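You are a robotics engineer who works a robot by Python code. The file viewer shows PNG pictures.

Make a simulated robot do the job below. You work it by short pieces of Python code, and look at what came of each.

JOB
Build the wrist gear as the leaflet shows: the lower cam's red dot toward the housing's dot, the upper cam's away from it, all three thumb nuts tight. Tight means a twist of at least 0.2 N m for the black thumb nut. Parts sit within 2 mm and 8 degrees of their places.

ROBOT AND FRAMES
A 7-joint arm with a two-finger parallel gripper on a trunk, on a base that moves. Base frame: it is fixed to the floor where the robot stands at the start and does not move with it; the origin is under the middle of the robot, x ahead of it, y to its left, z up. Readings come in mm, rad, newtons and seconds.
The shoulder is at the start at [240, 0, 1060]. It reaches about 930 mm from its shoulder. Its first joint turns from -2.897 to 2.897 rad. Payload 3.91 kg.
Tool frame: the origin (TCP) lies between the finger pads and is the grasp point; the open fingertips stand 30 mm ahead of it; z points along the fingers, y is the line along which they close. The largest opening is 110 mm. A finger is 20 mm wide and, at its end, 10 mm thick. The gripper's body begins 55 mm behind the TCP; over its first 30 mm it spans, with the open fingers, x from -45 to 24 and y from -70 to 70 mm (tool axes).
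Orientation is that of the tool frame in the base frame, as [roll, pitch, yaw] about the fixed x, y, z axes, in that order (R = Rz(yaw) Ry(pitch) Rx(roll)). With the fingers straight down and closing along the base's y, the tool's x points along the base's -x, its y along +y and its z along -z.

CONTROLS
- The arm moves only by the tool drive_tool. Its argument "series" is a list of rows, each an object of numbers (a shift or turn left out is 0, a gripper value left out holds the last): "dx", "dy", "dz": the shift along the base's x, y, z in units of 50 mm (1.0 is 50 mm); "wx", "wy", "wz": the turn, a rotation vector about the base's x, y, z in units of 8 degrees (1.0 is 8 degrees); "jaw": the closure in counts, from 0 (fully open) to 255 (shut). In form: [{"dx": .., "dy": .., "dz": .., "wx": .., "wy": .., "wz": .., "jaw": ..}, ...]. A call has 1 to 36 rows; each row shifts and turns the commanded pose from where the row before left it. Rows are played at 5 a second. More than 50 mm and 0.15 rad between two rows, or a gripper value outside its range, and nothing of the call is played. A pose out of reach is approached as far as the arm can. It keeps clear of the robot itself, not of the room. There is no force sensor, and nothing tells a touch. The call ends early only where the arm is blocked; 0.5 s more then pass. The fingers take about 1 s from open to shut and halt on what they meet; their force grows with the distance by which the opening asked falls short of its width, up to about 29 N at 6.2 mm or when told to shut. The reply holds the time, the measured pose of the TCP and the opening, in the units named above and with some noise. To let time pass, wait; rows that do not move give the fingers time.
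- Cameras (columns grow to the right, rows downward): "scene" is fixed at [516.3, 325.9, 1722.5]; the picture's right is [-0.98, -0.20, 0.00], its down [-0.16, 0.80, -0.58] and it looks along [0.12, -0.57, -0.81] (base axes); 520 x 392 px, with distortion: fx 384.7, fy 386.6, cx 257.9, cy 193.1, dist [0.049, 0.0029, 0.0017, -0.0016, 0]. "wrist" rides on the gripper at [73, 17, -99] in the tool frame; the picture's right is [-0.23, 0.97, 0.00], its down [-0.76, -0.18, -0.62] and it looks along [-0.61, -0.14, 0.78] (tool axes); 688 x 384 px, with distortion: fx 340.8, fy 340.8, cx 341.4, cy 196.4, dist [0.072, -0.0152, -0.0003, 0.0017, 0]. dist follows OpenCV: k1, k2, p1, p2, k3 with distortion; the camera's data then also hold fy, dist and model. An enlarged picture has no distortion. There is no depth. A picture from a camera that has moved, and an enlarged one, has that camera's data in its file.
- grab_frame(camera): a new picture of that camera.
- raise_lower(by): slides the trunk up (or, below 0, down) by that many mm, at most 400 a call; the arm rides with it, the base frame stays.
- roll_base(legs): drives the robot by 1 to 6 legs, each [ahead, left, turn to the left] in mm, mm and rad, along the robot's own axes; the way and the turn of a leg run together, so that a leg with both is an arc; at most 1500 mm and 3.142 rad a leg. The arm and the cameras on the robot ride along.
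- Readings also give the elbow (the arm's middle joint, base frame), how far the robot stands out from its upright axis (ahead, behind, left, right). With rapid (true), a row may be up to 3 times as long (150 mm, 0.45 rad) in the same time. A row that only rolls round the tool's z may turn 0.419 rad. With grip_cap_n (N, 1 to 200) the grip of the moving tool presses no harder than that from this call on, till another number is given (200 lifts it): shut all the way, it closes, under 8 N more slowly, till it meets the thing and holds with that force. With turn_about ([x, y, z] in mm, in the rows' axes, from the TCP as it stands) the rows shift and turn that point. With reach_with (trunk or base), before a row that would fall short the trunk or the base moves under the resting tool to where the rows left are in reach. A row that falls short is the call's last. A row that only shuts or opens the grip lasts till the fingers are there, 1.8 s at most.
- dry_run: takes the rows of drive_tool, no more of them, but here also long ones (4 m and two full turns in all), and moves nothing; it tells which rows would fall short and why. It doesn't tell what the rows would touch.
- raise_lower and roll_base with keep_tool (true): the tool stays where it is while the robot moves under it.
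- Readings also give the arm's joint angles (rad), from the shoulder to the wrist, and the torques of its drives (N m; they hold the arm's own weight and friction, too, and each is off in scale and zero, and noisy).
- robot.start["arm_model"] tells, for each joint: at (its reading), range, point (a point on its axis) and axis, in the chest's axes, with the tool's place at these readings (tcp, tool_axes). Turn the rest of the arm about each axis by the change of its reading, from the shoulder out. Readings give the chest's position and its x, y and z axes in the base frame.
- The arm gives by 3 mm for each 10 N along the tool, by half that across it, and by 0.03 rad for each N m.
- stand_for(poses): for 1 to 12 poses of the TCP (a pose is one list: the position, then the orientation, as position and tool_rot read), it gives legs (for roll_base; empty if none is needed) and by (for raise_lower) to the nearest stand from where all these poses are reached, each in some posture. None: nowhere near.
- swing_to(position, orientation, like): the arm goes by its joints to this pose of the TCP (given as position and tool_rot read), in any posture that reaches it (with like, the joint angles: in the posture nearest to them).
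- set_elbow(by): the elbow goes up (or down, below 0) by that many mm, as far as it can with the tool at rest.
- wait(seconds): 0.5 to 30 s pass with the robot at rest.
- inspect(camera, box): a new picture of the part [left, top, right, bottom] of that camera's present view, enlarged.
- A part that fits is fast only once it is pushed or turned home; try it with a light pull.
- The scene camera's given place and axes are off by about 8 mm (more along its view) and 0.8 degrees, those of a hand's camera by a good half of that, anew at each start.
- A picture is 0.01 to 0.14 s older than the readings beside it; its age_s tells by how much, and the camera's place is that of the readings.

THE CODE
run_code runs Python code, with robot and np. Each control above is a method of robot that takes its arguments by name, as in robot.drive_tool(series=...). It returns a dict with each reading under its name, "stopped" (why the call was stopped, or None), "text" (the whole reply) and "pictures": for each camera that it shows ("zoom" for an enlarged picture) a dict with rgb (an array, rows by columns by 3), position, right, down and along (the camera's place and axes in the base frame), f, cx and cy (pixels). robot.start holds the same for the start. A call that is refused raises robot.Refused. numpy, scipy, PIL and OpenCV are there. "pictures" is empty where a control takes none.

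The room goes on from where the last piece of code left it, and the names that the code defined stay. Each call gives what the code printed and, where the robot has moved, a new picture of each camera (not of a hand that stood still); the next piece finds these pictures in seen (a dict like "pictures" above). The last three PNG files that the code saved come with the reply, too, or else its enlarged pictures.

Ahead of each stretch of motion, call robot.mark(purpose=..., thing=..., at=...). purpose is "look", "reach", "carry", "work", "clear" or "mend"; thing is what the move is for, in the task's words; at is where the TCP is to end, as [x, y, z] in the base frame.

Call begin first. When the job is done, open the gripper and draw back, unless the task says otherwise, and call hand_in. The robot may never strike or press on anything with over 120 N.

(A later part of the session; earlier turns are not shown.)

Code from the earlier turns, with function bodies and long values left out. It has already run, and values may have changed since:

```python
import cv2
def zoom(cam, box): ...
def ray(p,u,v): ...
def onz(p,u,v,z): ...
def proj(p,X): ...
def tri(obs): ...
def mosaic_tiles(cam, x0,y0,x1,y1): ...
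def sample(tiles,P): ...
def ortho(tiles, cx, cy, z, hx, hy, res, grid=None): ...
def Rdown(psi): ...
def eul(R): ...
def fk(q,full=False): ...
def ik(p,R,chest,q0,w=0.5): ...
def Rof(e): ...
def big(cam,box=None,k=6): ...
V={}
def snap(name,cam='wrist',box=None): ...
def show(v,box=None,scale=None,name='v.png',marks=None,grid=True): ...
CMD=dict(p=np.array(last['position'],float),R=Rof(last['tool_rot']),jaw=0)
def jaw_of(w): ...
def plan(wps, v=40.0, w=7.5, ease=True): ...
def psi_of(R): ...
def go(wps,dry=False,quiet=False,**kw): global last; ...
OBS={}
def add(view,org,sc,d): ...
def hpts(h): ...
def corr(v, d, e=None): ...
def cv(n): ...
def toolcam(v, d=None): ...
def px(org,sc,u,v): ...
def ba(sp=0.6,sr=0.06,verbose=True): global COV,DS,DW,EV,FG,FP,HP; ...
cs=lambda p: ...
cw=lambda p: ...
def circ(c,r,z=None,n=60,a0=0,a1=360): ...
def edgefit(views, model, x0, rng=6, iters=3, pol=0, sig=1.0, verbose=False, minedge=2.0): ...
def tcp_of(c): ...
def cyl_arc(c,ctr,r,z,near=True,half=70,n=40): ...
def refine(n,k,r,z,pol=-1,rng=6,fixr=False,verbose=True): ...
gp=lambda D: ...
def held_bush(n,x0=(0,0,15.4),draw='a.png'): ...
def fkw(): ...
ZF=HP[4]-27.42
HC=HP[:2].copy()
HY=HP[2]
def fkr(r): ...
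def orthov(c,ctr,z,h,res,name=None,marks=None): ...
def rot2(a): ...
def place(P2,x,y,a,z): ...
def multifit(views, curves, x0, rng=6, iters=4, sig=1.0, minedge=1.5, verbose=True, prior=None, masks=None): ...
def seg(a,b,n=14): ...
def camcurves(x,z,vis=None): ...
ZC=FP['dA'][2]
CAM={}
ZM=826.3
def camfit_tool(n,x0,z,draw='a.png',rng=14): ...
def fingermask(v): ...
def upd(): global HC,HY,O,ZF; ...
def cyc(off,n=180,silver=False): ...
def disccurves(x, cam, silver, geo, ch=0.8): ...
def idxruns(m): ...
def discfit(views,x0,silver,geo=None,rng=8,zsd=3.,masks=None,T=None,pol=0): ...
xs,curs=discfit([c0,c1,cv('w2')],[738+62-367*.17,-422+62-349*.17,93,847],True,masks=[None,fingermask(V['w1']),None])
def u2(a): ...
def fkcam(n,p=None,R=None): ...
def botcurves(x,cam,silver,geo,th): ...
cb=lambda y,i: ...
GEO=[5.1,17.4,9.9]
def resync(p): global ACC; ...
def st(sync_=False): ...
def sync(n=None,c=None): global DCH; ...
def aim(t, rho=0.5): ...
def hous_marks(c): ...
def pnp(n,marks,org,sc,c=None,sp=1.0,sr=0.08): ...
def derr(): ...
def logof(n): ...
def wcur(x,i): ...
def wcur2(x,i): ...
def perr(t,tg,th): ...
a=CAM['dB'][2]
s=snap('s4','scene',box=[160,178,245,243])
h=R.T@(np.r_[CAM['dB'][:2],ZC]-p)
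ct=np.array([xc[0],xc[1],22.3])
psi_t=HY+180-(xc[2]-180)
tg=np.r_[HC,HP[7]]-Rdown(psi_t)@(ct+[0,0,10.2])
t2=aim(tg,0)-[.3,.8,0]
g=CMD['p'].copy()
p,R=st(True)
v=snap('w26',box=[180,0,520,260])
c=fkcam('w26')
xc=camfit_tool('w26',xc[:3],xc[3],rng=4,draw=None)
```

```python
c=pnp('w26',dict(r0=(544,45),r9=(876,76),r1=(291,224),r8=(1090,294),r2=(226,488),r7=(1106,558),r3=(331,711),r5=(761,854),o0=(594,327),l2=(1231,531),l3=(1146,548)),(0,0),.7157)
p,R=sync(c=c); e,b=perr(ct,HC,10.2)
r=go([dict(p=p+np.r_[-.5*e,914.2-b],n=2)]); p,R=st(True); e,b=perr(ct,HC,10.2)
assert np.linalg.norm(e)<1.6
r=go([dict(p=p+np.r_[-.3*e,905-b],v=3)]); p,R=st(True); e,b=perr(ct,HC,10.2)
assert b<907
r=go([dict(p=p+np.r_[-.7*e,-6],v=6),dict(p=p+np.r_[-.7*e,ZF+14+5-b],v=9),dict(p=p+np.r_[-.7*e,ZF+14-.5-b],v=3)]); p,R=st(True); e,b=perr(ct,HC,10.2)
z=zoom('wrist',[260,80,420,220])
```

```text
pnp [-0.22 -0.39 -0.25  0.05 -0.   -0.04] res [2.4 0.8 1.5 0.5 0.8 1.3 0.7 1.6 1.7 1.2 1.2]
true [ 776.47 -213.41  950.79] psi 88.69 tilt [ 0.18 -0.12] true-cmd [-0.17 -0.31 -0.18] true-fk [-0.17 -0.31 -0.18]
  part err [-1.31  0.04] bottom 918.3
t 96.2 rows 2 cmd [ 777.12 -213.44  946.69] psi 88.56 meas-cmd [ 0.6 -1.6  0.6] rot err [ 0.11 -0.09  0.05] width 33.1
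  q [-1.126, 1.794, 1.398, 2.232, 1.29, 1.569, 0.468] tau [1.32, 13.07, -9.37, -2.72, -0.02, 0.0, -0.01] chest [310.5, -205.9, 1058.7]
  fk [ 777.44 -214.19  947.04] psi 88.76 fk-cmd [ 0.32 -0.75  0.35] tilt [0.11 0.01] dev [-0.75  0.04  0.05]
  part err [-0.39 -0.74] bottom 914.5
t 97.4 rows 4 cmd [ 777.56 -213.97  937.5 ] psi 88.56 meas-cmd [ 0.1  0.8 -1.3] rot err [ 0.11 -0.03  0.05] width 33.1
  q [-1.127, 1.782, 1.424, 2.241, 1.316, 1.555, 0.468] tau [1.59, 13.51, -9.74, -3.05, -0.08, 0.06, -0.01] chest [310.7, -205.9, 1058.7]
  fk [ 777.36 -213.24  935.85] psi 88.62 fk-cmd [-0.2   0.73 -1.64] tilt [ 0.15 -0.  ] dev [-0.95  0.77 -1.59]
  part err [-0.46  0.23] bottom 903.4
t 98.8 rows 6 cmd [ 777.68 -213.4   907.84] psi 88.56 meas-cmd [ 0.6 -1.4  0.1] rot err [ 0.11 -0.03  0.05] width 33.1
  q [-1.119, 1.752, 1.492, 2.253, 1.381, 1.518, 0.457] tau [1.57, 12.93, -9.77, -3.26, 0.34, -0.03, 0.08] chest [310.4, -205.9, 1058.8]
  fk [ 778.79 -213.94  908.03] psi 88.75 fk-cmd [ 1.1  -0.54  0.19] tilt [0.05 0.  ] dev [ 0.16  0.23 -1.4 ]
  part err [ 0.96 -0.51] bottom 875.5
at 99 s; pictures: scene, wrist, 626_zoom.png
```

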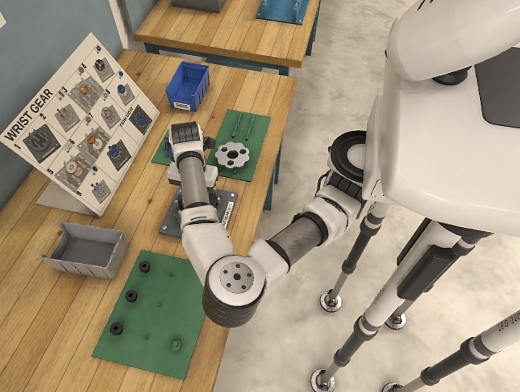

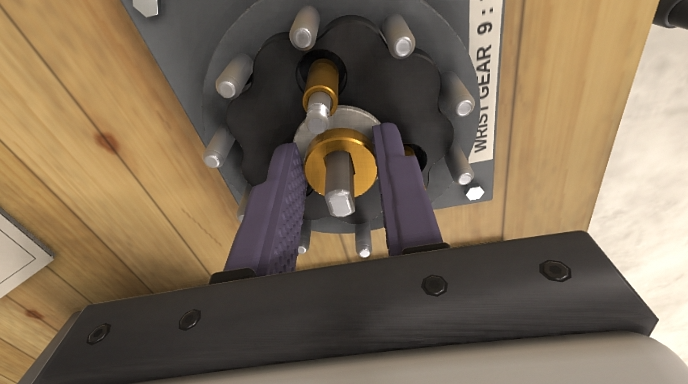

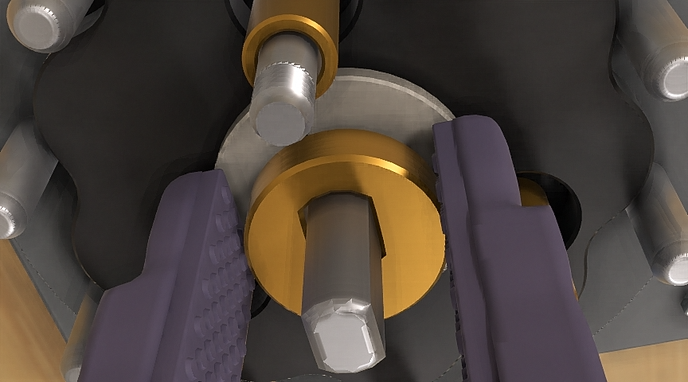

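```python
robot.mark(purpose='clear', thing='upper cam', at=[p[0],p[1],954])
r=go([dict(open=43),dict(p=[p[0]-.5,p[1]-1.2,922],v=14),dict(p=[p[0]-.5,p[1]-1.2,955],v=18)],quiet=True); st(True)
ah=xs[2]+120; gs=np.r_[xs[:2]+[.5,-.5]+3*u2(ah),868.4]; psi_s=ah-180; print(gs,psi_s)
robot.mark(purpose='reach', thing='silver disc', at=gs.tolist())
t2=aim(gs,0)
wps=[dict(p=[765,-295,955],psi=66,open=110),dict(p=[t2[0],t2[1]+6,910],psi=psi_s+3),dict(p=[t2[0],t2[1],897],psi=psi_s-.2),dict(p=[t2[0],t2[1],883],v=7)]
r=go(wps); p,R=st(True)
v=snap('w27',box=[180,0,520,300]); c=fkcam('w27')
fm=fingermask(v); fm[:,350:1620]=0
GS=[5.5,17.8,10.3]
xs2,cur=discfit([c],[xs[0]+.5,xs[1]-.5,xs[2],846.2],True,rng=22,zsd=1.0,masks=[fm],pol=-1)
print('in tool',R.T@(xs2[[0,1,3]]-p),'yaw in tool',xs2[2]+120-180-psi_of(R))
show(v,name='a.png',marks=[proj(c,cc[0]) for cc in cur(xs2,0)])
s=snap('s5','scene',box=[160,178,245,243]); c5=cv('s5')
show(s,name='b.png',scale=2.4,marks=[proj(c5,circ(HC-3*u2(HY),16.2,ZF+24))])
```

```text
fk [ 778.16 -213.11  953.8 ] psi 88.73 fk-cmd [-0.12  2.03 -1.2 ] tilt [0.08 0.03] dev [ 0.03  2.26 -2.6 ]
[ 735.879 -422.263  868.4  ] 33.69740069157615
t 103.4 rows 11 cmd [ 735.91 -420.    883.  ] psi 33.50 meas-cmd [-1.  -0.1  3.3] rot err [-0.16 -0.24  0.17] width 109.8
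  q [-0.518, 1.723, 1.559, 2.192, 1.442, 1.491, 0.883] tau [1.08, 13.61, -10.24, -2.14, -0.13, 0.03, 0.02] chest [310.6, -205.9, 1058.7]
  fk [ 736.21 -420.8   884.17] psi 33.75 fk-cmd [ 0.29 -0.79  1.17] tilt [-0.07 -0.11] dev [ 0.33  1.47 -1.43]
fit [ 739.03 -419.79   93.89  845.04    5.1    17.34    9.95] n 231 med px 0.31
in tool [-2.864 -0.653 39.138] yaw in tool 0.13150104820235953
a.png origin 0 0 scale 0.6201
b.png origin 0 0 scale 2.4
at 103 s; pictures: scene, wrist, a.png, b.png
```

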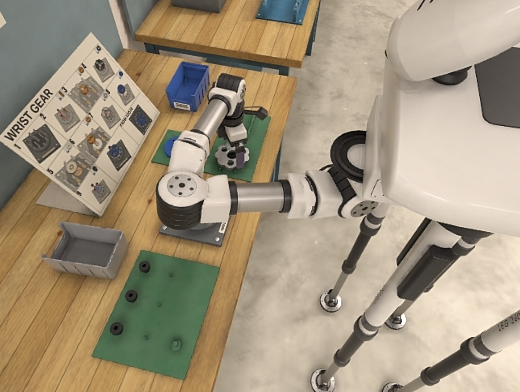

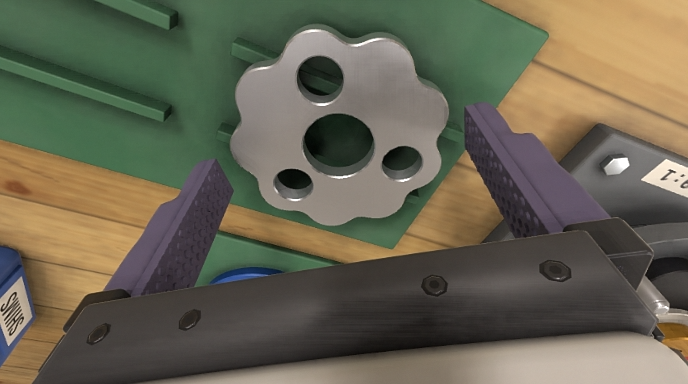

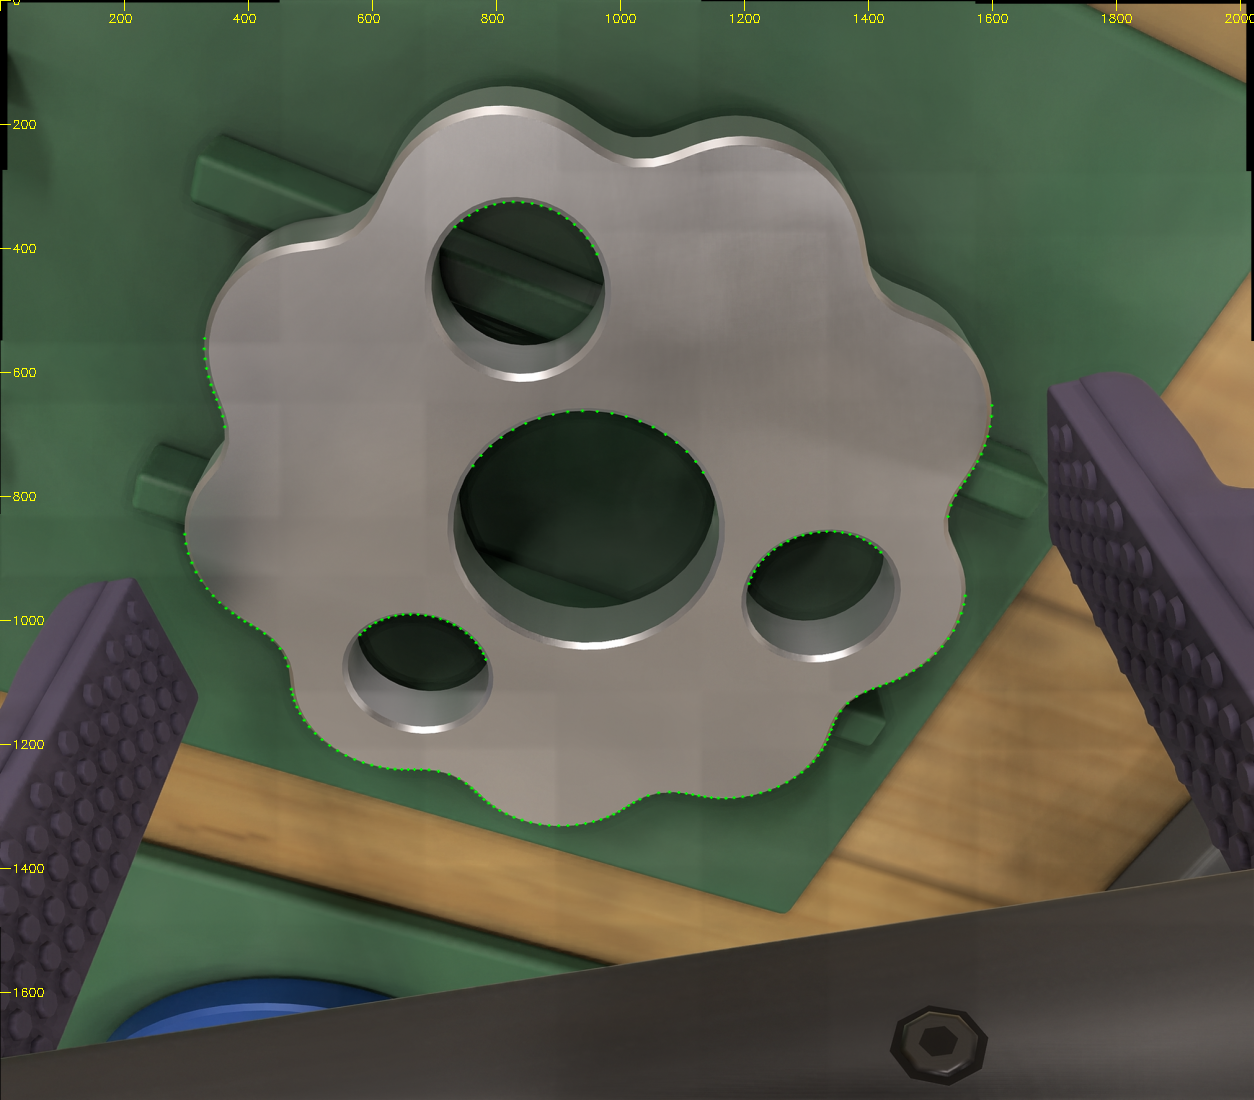

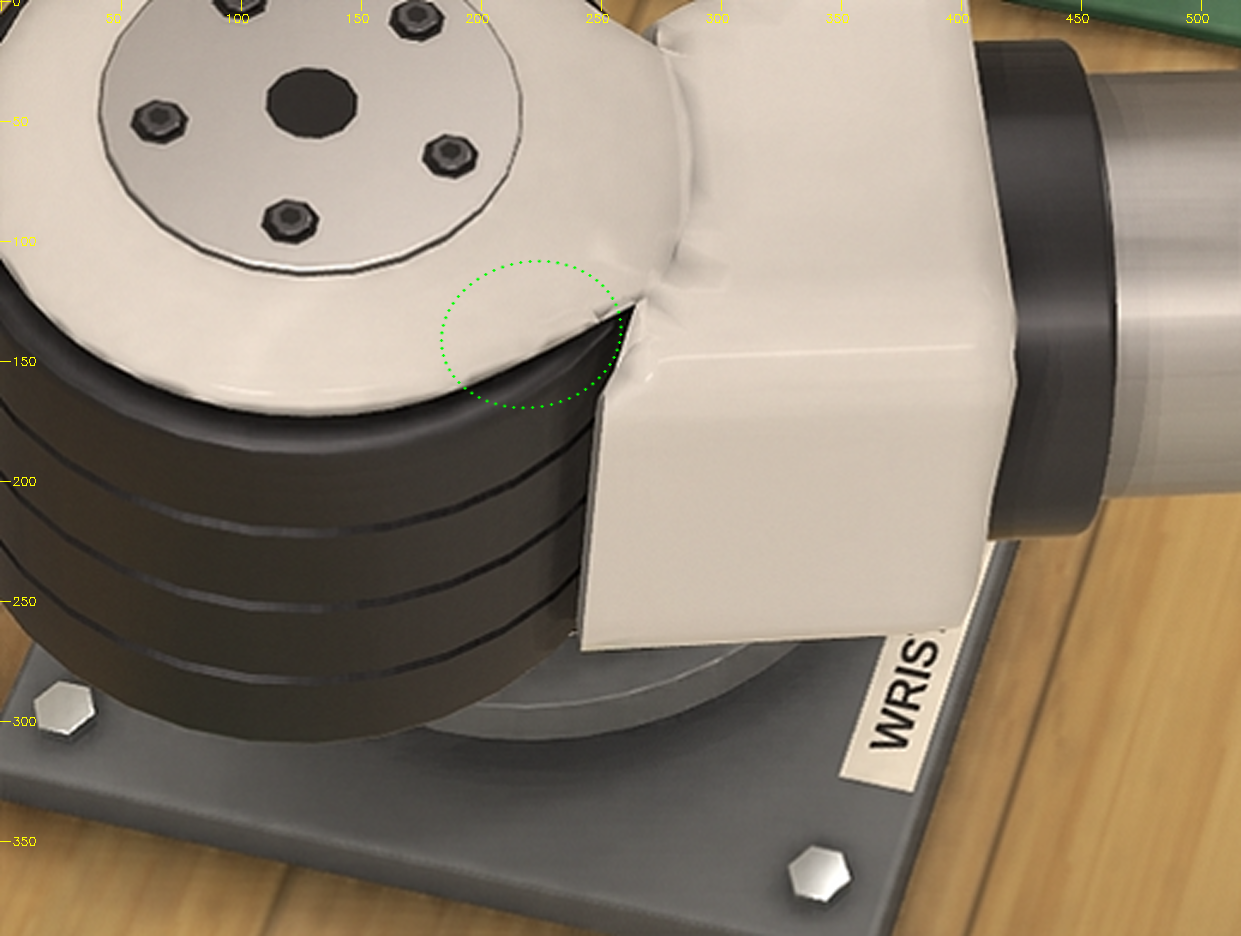

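```python
D=xs2[[0,1,3]]
g=p+R@np.array([0.1,-.35,16.6])
r=go([dict(p=g,v=4.2)]); p,R=st(True); e=R.T@(D-p); print('disc in tool',e)
assert abs(e[1])<1.6 and e[2]<23.8
r=go([dict(open=0)]); p,R=st(True)
v=snap('w28',box=[200,10,480,250]); c=fkcam('w28')
fm=fingermask(V['w28']); fm[:,250:1500]=0
xd,cur=discfit([c],xs2,True,geo=GEO,rng=14,zsd=1.0,masks=[fm],pol=-1)
dt=R.T@(xd[[0,1,3]]-p); dyaw=xd[2]+120-180-psi_of(R); print('in tool',dt,dyaw)
show(v,name='a.png',marks=[proj(c,cc[0]) for cc in cur(xd,0)],scale=.6)
```

```text
t 104.6 rows 4 cmd [ 736.35 -421.16  867.57] psi 33.50 meas-cmd [-1.7 -0.2  0.2] rot err [-0.16 -0.24  0.17] width 109.8
  q [-0.513, 1.705, 1.595, 2.197, 1.478, 1.47, 0.876] tau [1.25, 13.31, -9.99, -1.44, -0.07, 0.03, 0.05] chest [310.6, -205.9, 1058.7]
  fk [ 735.2  -421.62  868.37] psi 33.70 fk-cmd [-1.16 -0.46  0.8 ] tilt [-0.17 -0.11] dev [-0.83  1.01 -0.63]
disc in tool [-4.206 -0.523 23.334]
t 105.7 rows 1 cmd [ 735.2  -421.62  868.37] psi 33.50 meas-cmd [-0.5  0.1 -0.5] rot err [-0.25 -0.3   0.17] width 104.0
  q [-0.513, 1.705, 1.595, 2.197, 1.478, 1.47, 0.876] tau [0.86, 13.63, -10.37, -1.5, 0.03, -0.25, 0.01] chest [310.6, -205.9, 1058.7]
  fk [ 735.2  -421.62  868.37] psi 33.70 fk-cmd [0. 0. 0.] tilt [-0.17 -0.11] dev [-0.83  1.01 -0.63]
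fit [ 738.21 -419.61   93.7   845.52] n 212 med px 0.46
in tool [-3.629  0.077 22.849] 0.009664286444319714
a.png origin 0 0 scale 0.6
at 106 s; pictures: scene, wrist, a.png
```

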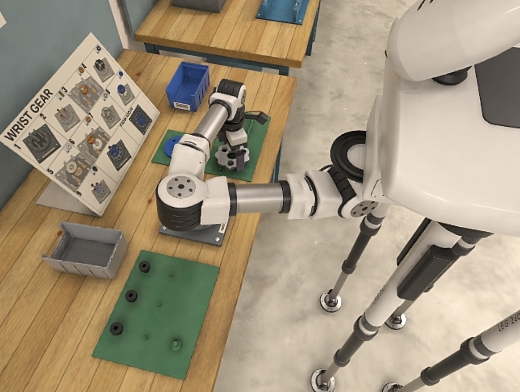

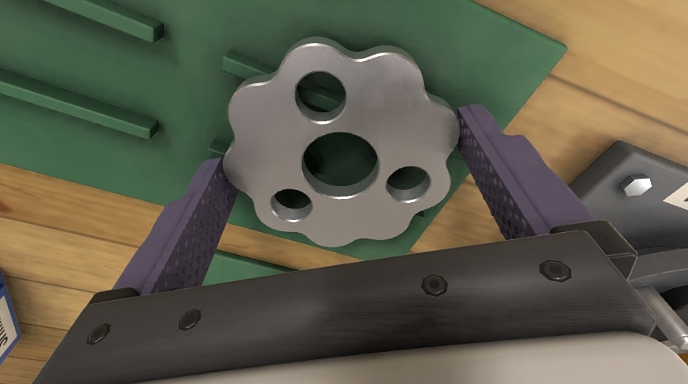

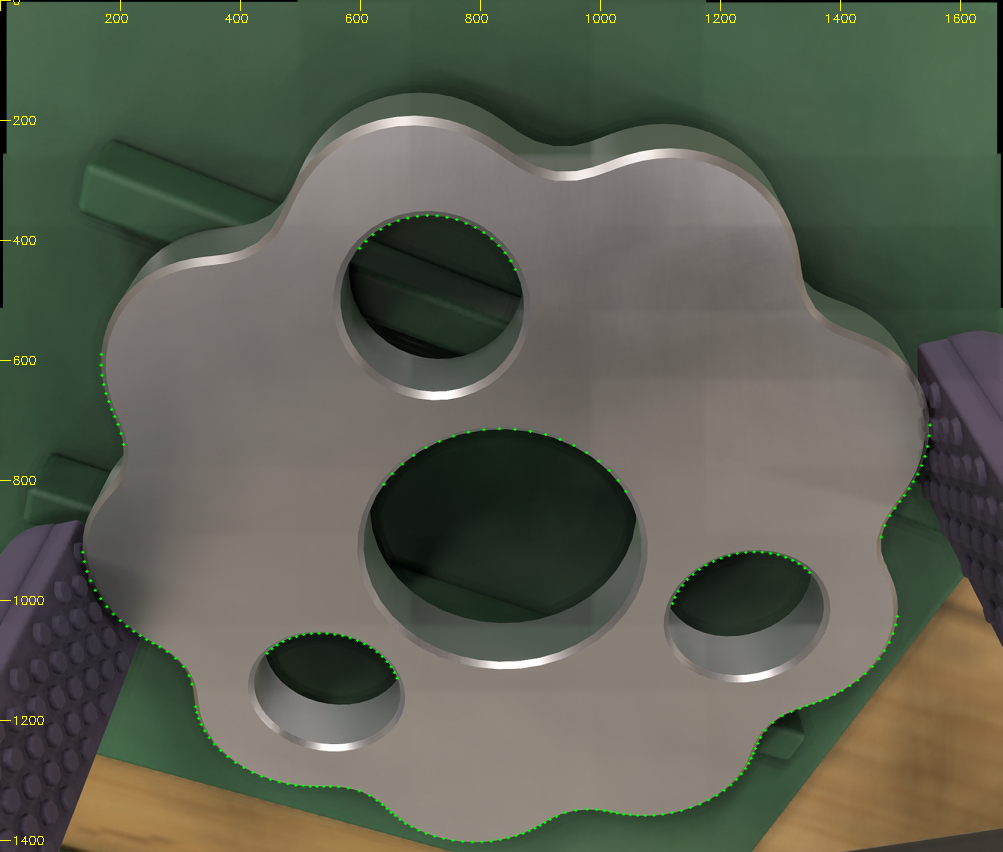

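```python
psi_t=HY+180-dyaw; tgD=np.r_[HC-3*u2(HY),ZF+24]; tg=tgD-Rdown(psi_t)@dt; print(psi_t,tg)
robot.mark(purpose='carry', thing='silver disc', at=tg.tolist())
t2=aim(tg,0)-[-.5,.7,0]; g=CMD['p'].copy()
r=go([dict(p=g+[0,0,8],v=8),dict(p=g+[2,3,40],v=32,psi=37),dict(p=[745,-385,948],psi=51),dict(p=[758,-320,963],psi=68),dict(p=[t2[0],t2[1]-15,963],psi=psi_t-.2,v=35),dict(p=[t2[0],t2[1],961],v=15),dict(p=[t2[0],t2[1],948.5],v=7)]); p,R=st(True)
v=snap('w29',box=[180,0,520,260]); c=fkcam('w29')
x0=np.r_[(p+R@dt)[:2],psi_of(R)+dyaw+60,(p+R@dt)[2]]
fm=fingermask(v); fm[:,340:1620]=0
xd,cur=discfit([c],x0,True,geo=GEO,rng=5,zsd=1.0,masks=[fm],pol=0)
print('in tool',R.T@(xd[[0,1,3]]-p),xd[2]+120-180-psi_of(R)-180+180)
show(v,name='a.png',marks=hous_marks(c)+[(proj(c,cc[0]),(255,0,0)) for cc in cur(xd,0)]); e=derr()
```

```text
88.68291383165707 [ 777.895 -211.71   908.699]
t 109.1 rows 15 cmd [ 777.57 -211.4   948.5 ] psi 88.48 meas-cmd [-1.   1.1  0.6] rot err [-0.05  0.15  0.19] width 104.0
  q [-1.136, 1.799, 1.396, 2.227, 1.281, 1.567, 0.483] tau [1.54, 13.68, -10.89, -2.86, -0.06, 0.05, 0.03] chest [310.8, -205.9, 1058.7]
  fk [ 778.06 -210.79  948.95] psi 88.72 fk-cmd [0.49 0.61 0.45] tilt [-0.08  0.17] dev [-0.33  1.62 -0.18]
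fit [ 778.04 -207.08  148.82  925.74] n 148 med px 0.54
in tool [-3.743  0.038 23.211] 0.09478597234786434
a.png origin 0 0 scale 0.7157
  disc err [0.1  0.89] bottom 916.1 yaw err 0.04
at 109 s; pictures: scene, wrist, a.png
```

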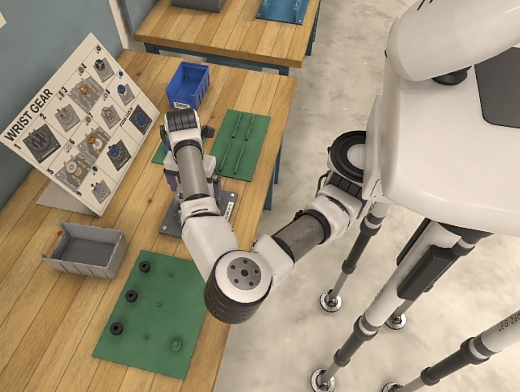

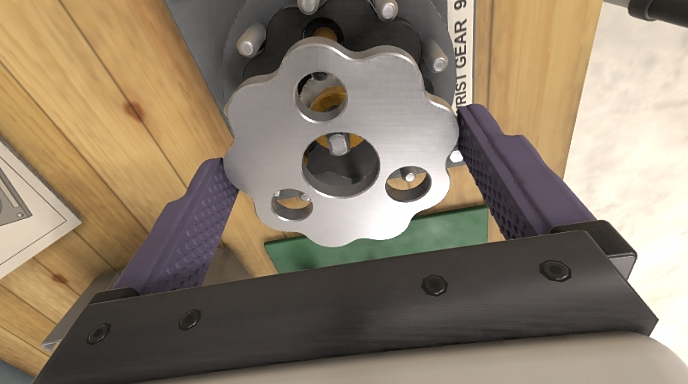

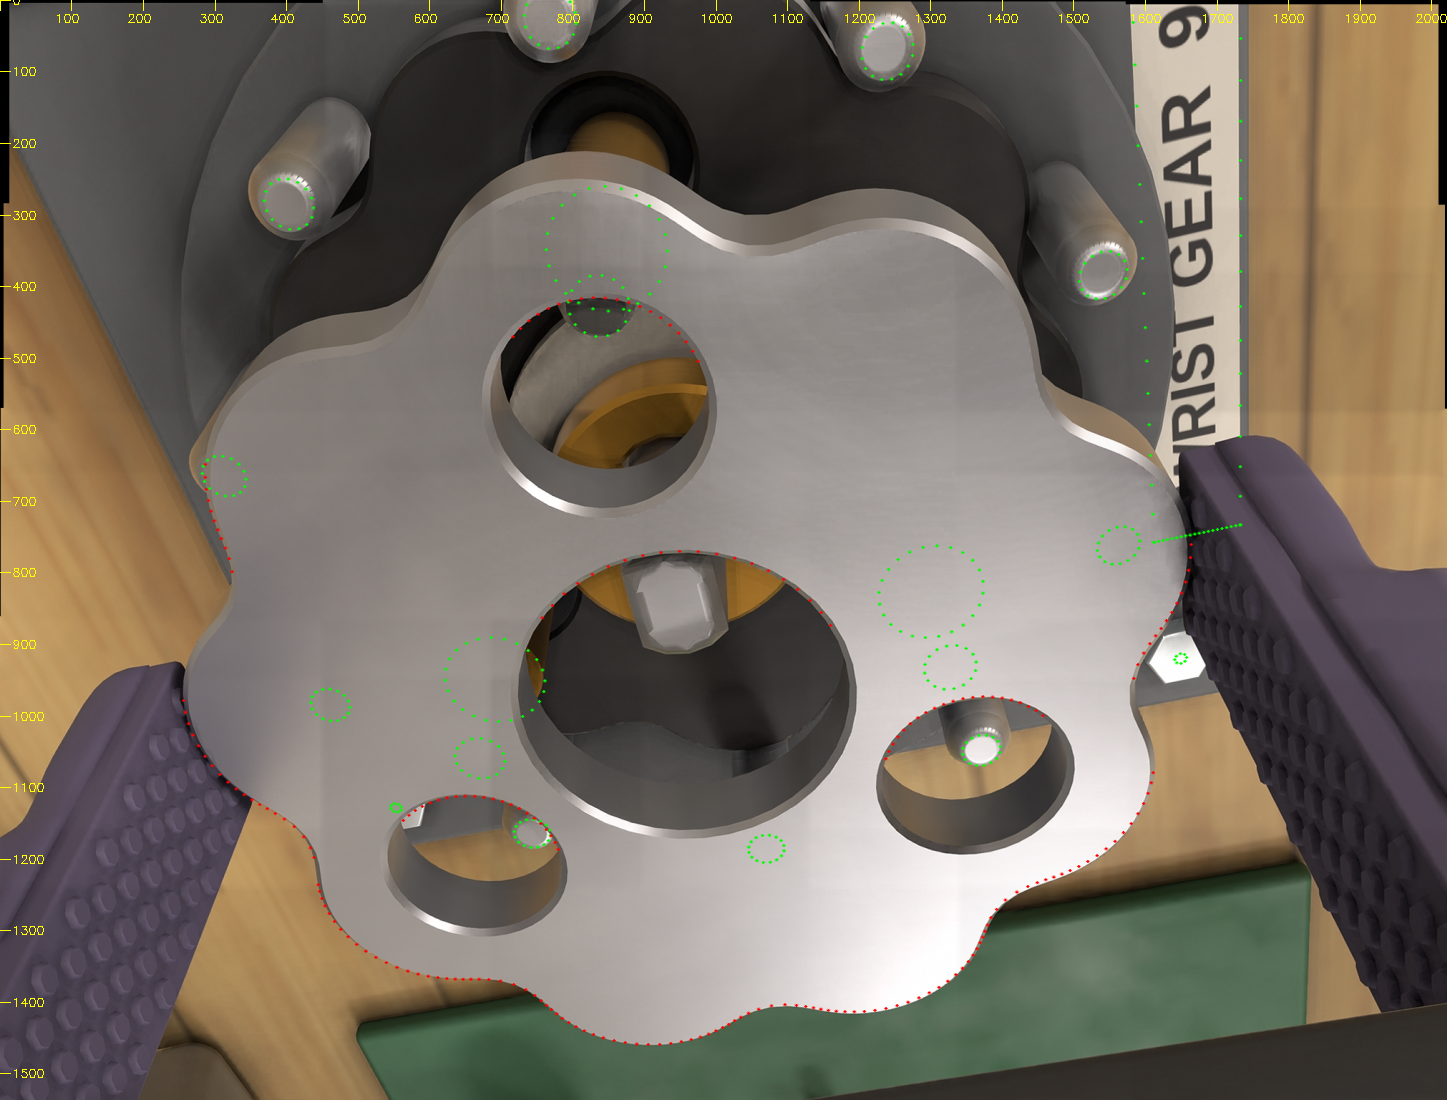

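```python
dt=R.T@(xd[[0,1,3]]-p); dyaw=xd[2]+120-180-psi_of(R)
e,b=perr(dt,tgD,10)
r=go([dict(p=p+np.r_[-.6*e,-5],v=5),dict(p=p+np.r_[-.6*e,894.6-b],v=5)]); p,R=st(True); e,b=perr(dt,tgD,10)
v=snap('w30',box=[180,0,520,260]); c=fkcam('w30'); show(v,name='a.png',marks=hous_marks(c))
```

```text
part err [0.14 1.  ] bottom 915.7
t 110.7 rows 6 cmd [ 777.98 -211.39  927.82] psi 88.48 meas-cmd [-0.4 -1.8 -1.6] rot err [-0.05  0.15  0.07] width 104.0
  q [-1.126, 1.765, 1.443, 2.243, 1.337, 1.55, 0.468] tau [1.08, 14.26, -11.51, -2.9, -0.17, 0.12, 0.0] chest [309.9, -205.1, 1057.6]
  fk [ 778.   -212.48  925.76] psi 88.65 fk-cmd [ 0.03 -1.09 -2.05] tilt [0.01 0.18] dev [-0.31  0.53 -2.23]
  part err [ 0.08 -0.65] bottom 892.6
a.png origin 0 0 scale 0.7157
at 111 s; pictures: scene, wrist, a.png
```

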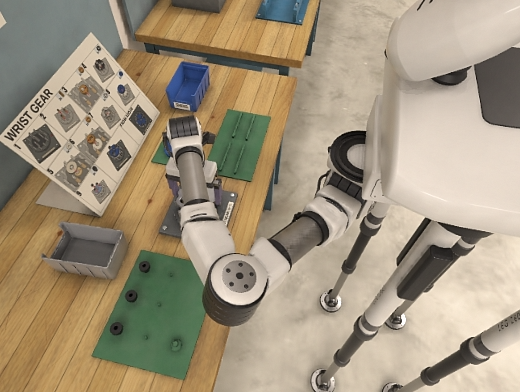

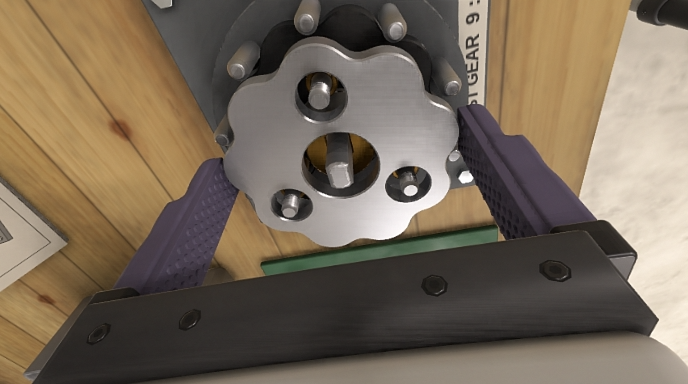

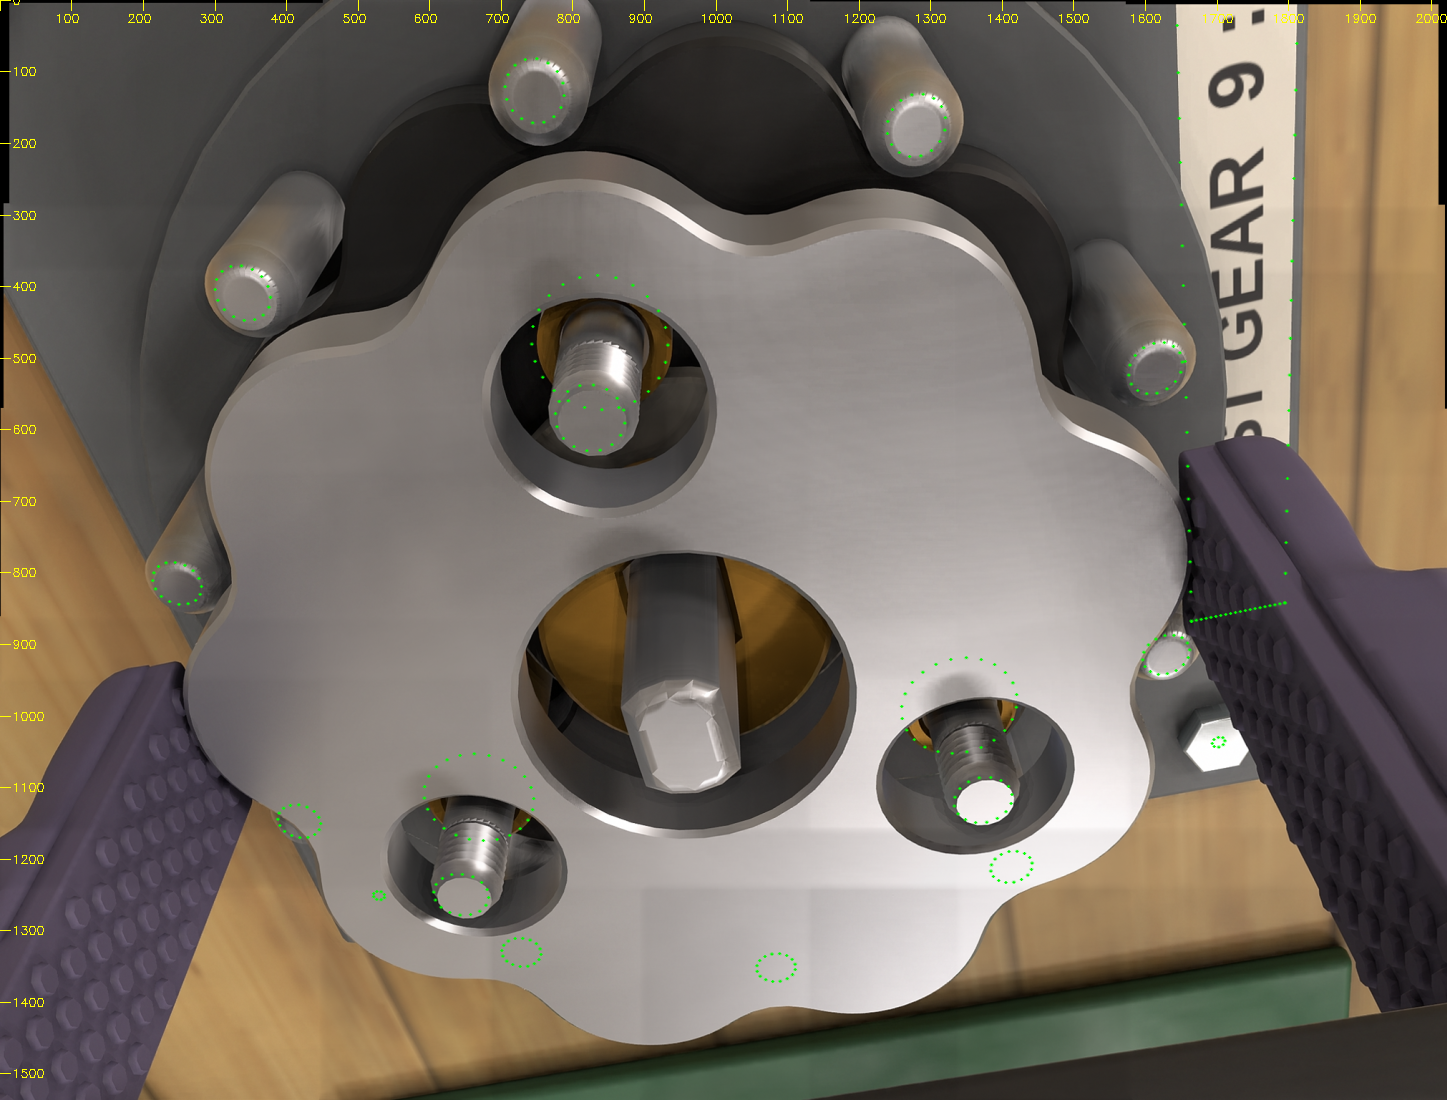

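```python
r=go([dict(p=p+np.r_[0,.55,-2],n=1),dict(p=p+np.r_[0,.55,882-b],v=2.2)]); p,R=st(True); e,b=perr(dt,tgD,10)
assert b<883.6
r=go([dict(p=p+np.r_[-.3*e,ZF+14-.6-b],v=2.5)]); p,R=st(True); e,b=perr(dt,tgD,10)
v=snap('w31',box=[180,0,520,260]); show(v,name='a.png')
```

```text
t 112.0 rows 5 cmd [ 778.   -211.93  915.21] psi 88.48 meas-cmd [-0.5 -0.3 -0.3] rot err [0.   0.15 0.07] width 104.0
  q [-1.127, 1.752, 1.468, 2.25, 1.361, 1.536, 0.468] tau [1.46, 13.51, -11.2, -3.02, -0.1, 0.1, -0.03] chest [309.8, -205.1, 1057.6]
  fk [ 777.64 -212.04  914.98] psi 88.55 fk-cmd [-0.37 -0.1  -0.23] tilt [-0.12  0.23] dev [-0.68  0.42 -2.46]
  part err [-0.3  -0.26] bottom 881.8
t 113.1 rows 3 cmd [ 777.73 -211.96  908.47] psi 88.48 meas-cmd [-0.  -0.1  2.3] rot err [0.   0.15 0.07] width 104.0
  q [-1.127, 1.747, 1.48, 2.255, 1.374, 1.529, 0.464] tau [1.44, 13.26, -10.76, -2.79, -0.04, 0.14, -0.01] chest [309.8, -205.1, 1057.7]
  fk [ 777.17 -212.06  909.99] psi 88.59 fk-cmd [-0.55 -0.1   1.53] tilt [-0.08  0.16] dev [-1.23  0.32 -0.93]
  part err [-0.74 -0.27] bottom 876.8
a.png origin 0 0 scale 0.7157
at 113 s; pictures: scene, wrist, a.png
```

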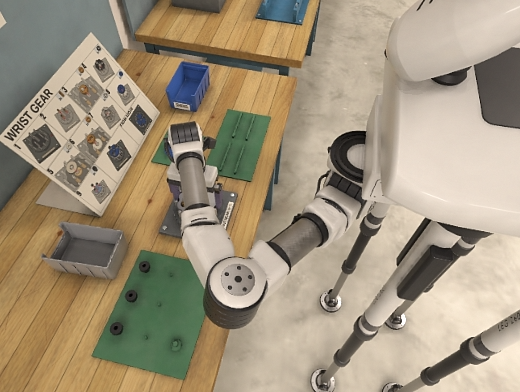

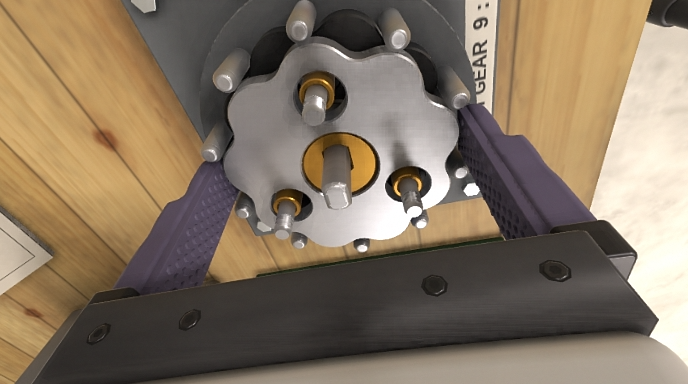

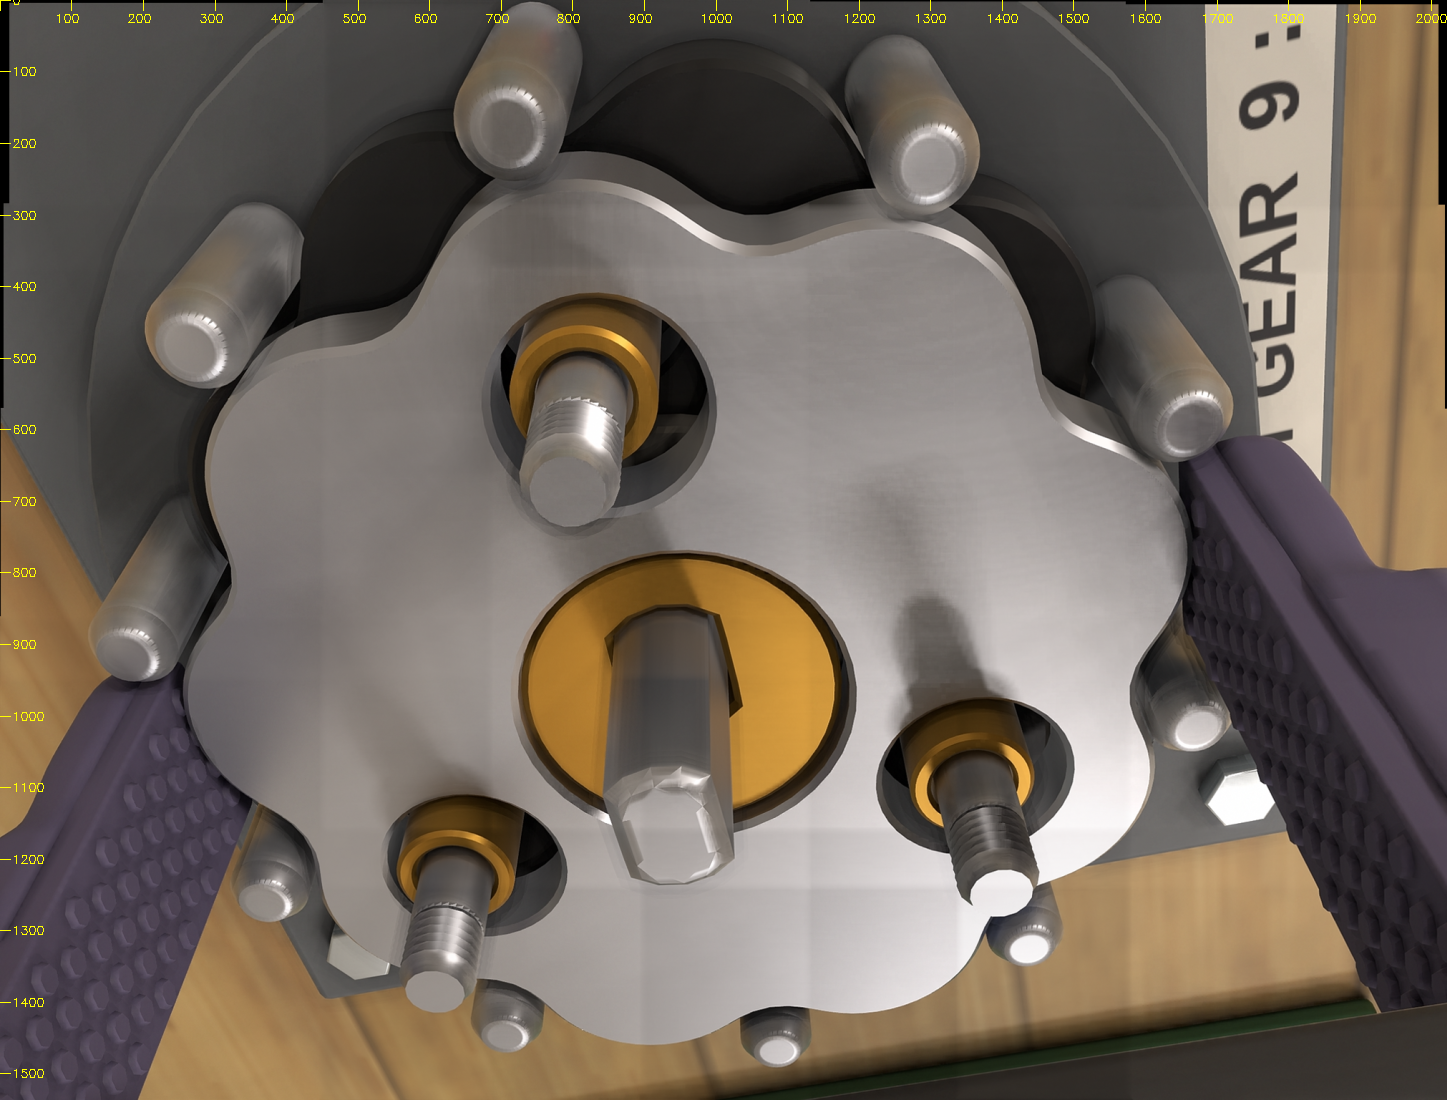

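```python
c2=cv('w2'); c0=cv('s0'); c15=fkcam('w15',*fkr(logof('w15')))
add('w2',(0,0),.4923,dict(f0=(242,292),f1=(176,405),f2=(347,437),fh=(239,398)))
add('s0',(0,0),.6145,dict(f0=(472,205.5),f1=(413,185),f2=(412,235.5),fh=(430,198.5)))
for k in ('f0','f1','f2','fh'): print(k,tri([(c2,*OBS['w2'][k]),(c0,*OBS['s0'][k])]))
for k in ('f0','f1','f2','fh'): OBS['w2'].pop(k); OBS['s0'].pop(k)
show(V['w2'],[180,450,860,1040],name='a.png',scale=1.7)
show(V['s0'],[590,250,820,440],name='b.png',scale=4.5)
v17=V['w17']
```

```text
f0 (array([ 876.244, -434.396,  833.2  ]), [0.13, 0.13])
f1 (array([ 932.085, -445.769,  833.295]), [0.03, 0.03])
f2 (array([ 914.154, -391.64 ,  832.96 ]), [0.04, 0.04])
fh (array([ 907.795, -424.063,  844.956]), [0.09, 0.09])
a.png origin 180 450 scale 1.7
b.png origin 590 250 scale 4.5
at 113 s; pictures: a.png, b.png
```

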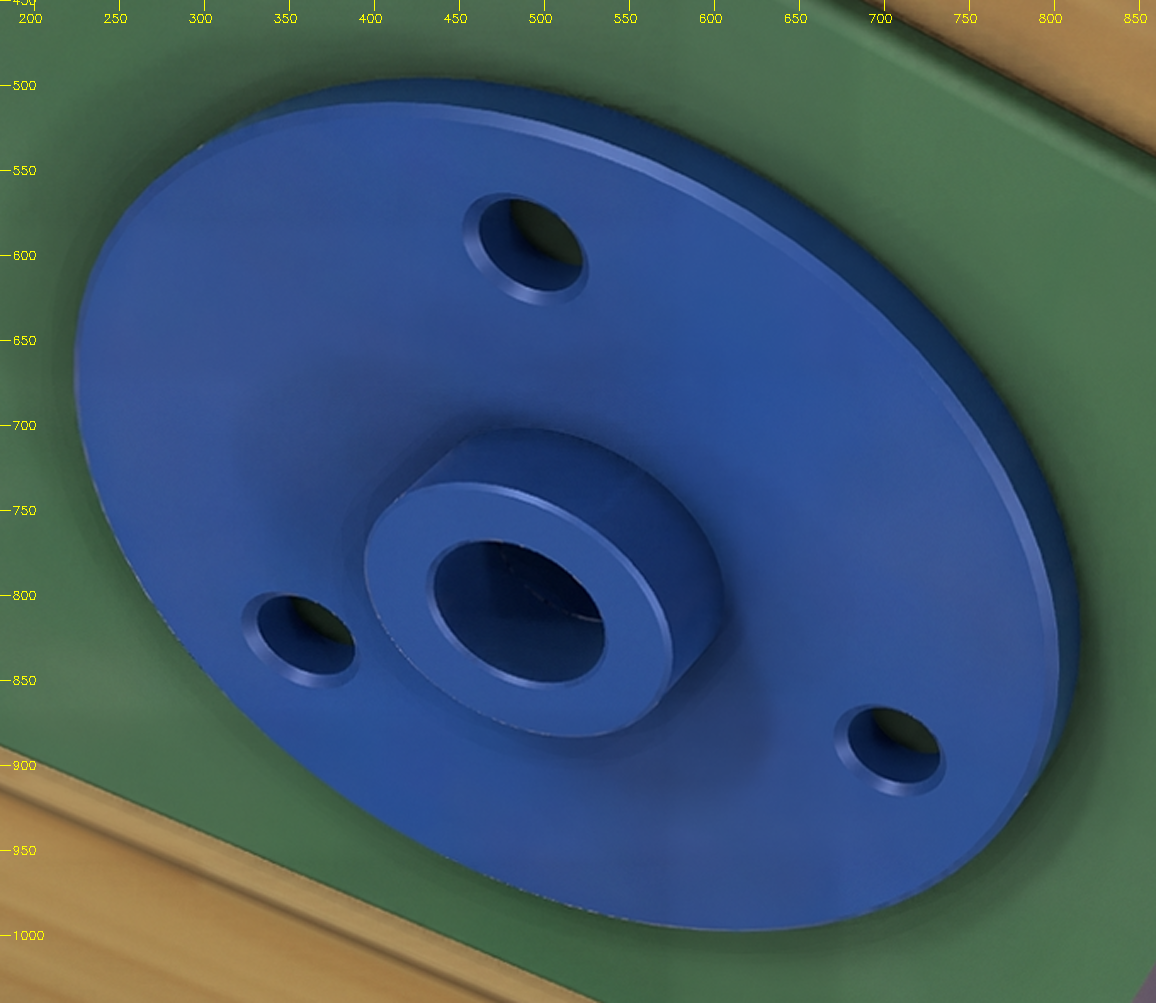

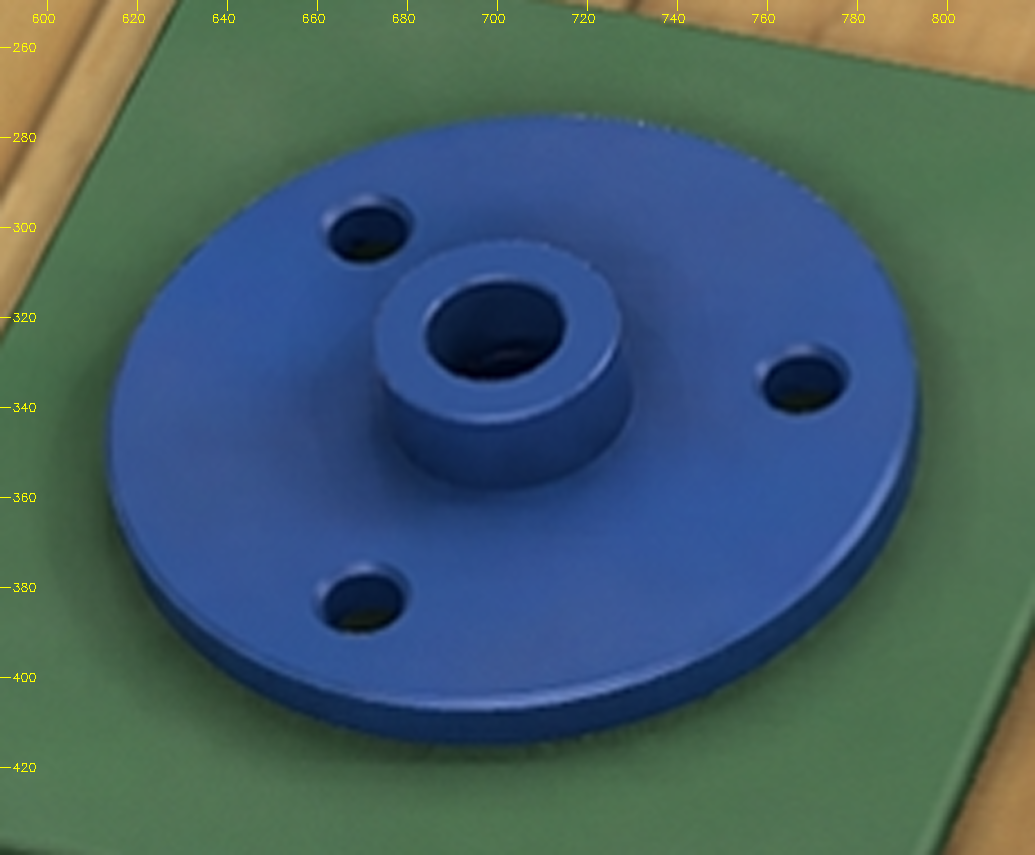

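```python
def flcur(x,cam,G):
    X,Y,a,z=x[:4]; rh,rb,ro,hh=G; C=[]
    for k in range(3):
        cc=np.r_[np.array([X,Y])+33*u2(a+120*k),z-1]; C.append((circ(cc,rh,None,40),circ(cc,rh+1,None,40),1))
    cc=[X,Y,z+hh-.5]; C.append((circ(cc,rb,None,50),circ(cc,rb+1,None,50),1))
    a0=np.degrees(np.arctan2(Y-cam[1],X-cam[0])); cc=[X,Y,z-1]
    C.append((circ(cc,ro,None,60,a0-65,a0+65),circ(cc,ro+1,None,60,a0-65,a0+65),lambda D:D[...,1]-D[...,2]))
    return C
vs=[c2,c0]
xf=multifit(vs,lambda x,i:flcur(x,vs[i]['position'],x[4:8]),[907.5,-423.95,78.4,833.2,4.4,7.4,46,12],rng=5)
FG_=xf[4:8]
robot.mark(purpose='carry', thing='silver disc', at=[p[0],p[1],p[2]-1.2])
r=go([dict(p=p+[.3,0,-1.4])],quiet=True); p,R=st(True)
robot.mark(purpose='clear', thing='silver disc', at=[p[0],p[1],955])
r=go([dict(open=110),dict(p=[p[0],p[1]-.4,925],v=9),dict(p=[p[0],p[1],955],v=30)],quiet=True); st(True)
ah=xf[2]-120; psi_f=ah+180; gf=np.r_[xf[:2]+1.5*u2(ah),xf[3]+31.8]; print(gf,psi_f)
robot.mark(purpose='reach', thing='blue flange', at=gf.tolist())
t2=aim(gf,0)-[-.3,.7,-1]
wps=[dict(p=[825,-300,955],psi=110,open=42),dict(p=[t2[0]-6,t2[1]+8,910],psi=psi_f-3),dict(p=[t2[0],t2[1],895],psi=psi_f-.2),dict(p=[t2[0],t2[1],t2[2]+14],v=8)]
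r=go(wps); p,R=st(True)
v=snap('w32',box=[200,10,480,250]); c=fkcam('w32')
def bluefinger(v):
    im=cv2.GaussianBlur(v['rgb'],(0,0),2).astype(np.float32); R_,G_,B_=im[...,0],im[...,1],im[...,2]
    m=((B_>G_*1.05)&(R_>G_*1.05)&(R_<B_*1.3)).astype(np.uint8)
    return cv2.dilate(cv2.morphologyEx(m,cv2.MORPH_OPEN,np.ones((11,11),np.uint8)),np.ones((17,17),np.uint8))
xf2=multifit([c],lambda x,i:flcur(x,c['position'],FG_),xf[:4],rng=16,iters=5,prior=lambda x:np.array([(x[3]-xf[3])/1.]),masks=[bluefinger(v)])
print('in tool',R.T@(xf2[[0,1,3]]-p),xf2[2]-120+180-psi_of(R))
show(v,name='a.png',marks=[proj(c,cc[0]) for cc in flcur(xf2,c['position'],FG_)])
```

```text
fit [ 907.79 -423.98   78.62  833.71    4.57    7.77   45.89   11.99] n 458 med px 0.25
  fk [ 777.49 -212.    908.04] psi 88.63 fk-cmd [ 0.02  0.06 -0.55] tilt [-0.05  0.15] dev [-1.22  0.38 -1.49]
  fk [ 778.51 -210.74  954.11] psi 88.71 fk-cmd [ 1.02  1.26 -0.89] tilt [0.06 0.2 ] dev [-0.2   1.64 -2.38]
[ 908.914 -424.971  865.508] 138.61527898811542
t 118.0 rows 11 cmd [ 909.01 -424.03  878.12] psi 138.42 meas-cmd [-0.3 -0.6  2.5] rot err [-0.08  0.3   0.05] width 41.8
  q [-0.389, 1.798, 1.719, 1.625, 1.346, 1.415, -0.473] tau [1.25, 17.3, -10.63, -2.47, 0.03, 0.01, -0.03] chest [309.6, -205.1, 1057.7]
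  fk [ 908.89 -424.36  879.52] psi 138.31 fk-cmd [-0.13 -0.33  1.4 ] tilt [-0.03  0.18] dev [-0.33  1.31 -0.98]
fit [ 908.87 -423.8    78.77  832.88] n 132 med px 0.23
in tool [-0.287 -0.527 46.642] 0.4597475912791822
a.png origin 0 0 scale 0.7746
at 118 s; pictures: scene, wrist, a.png
```

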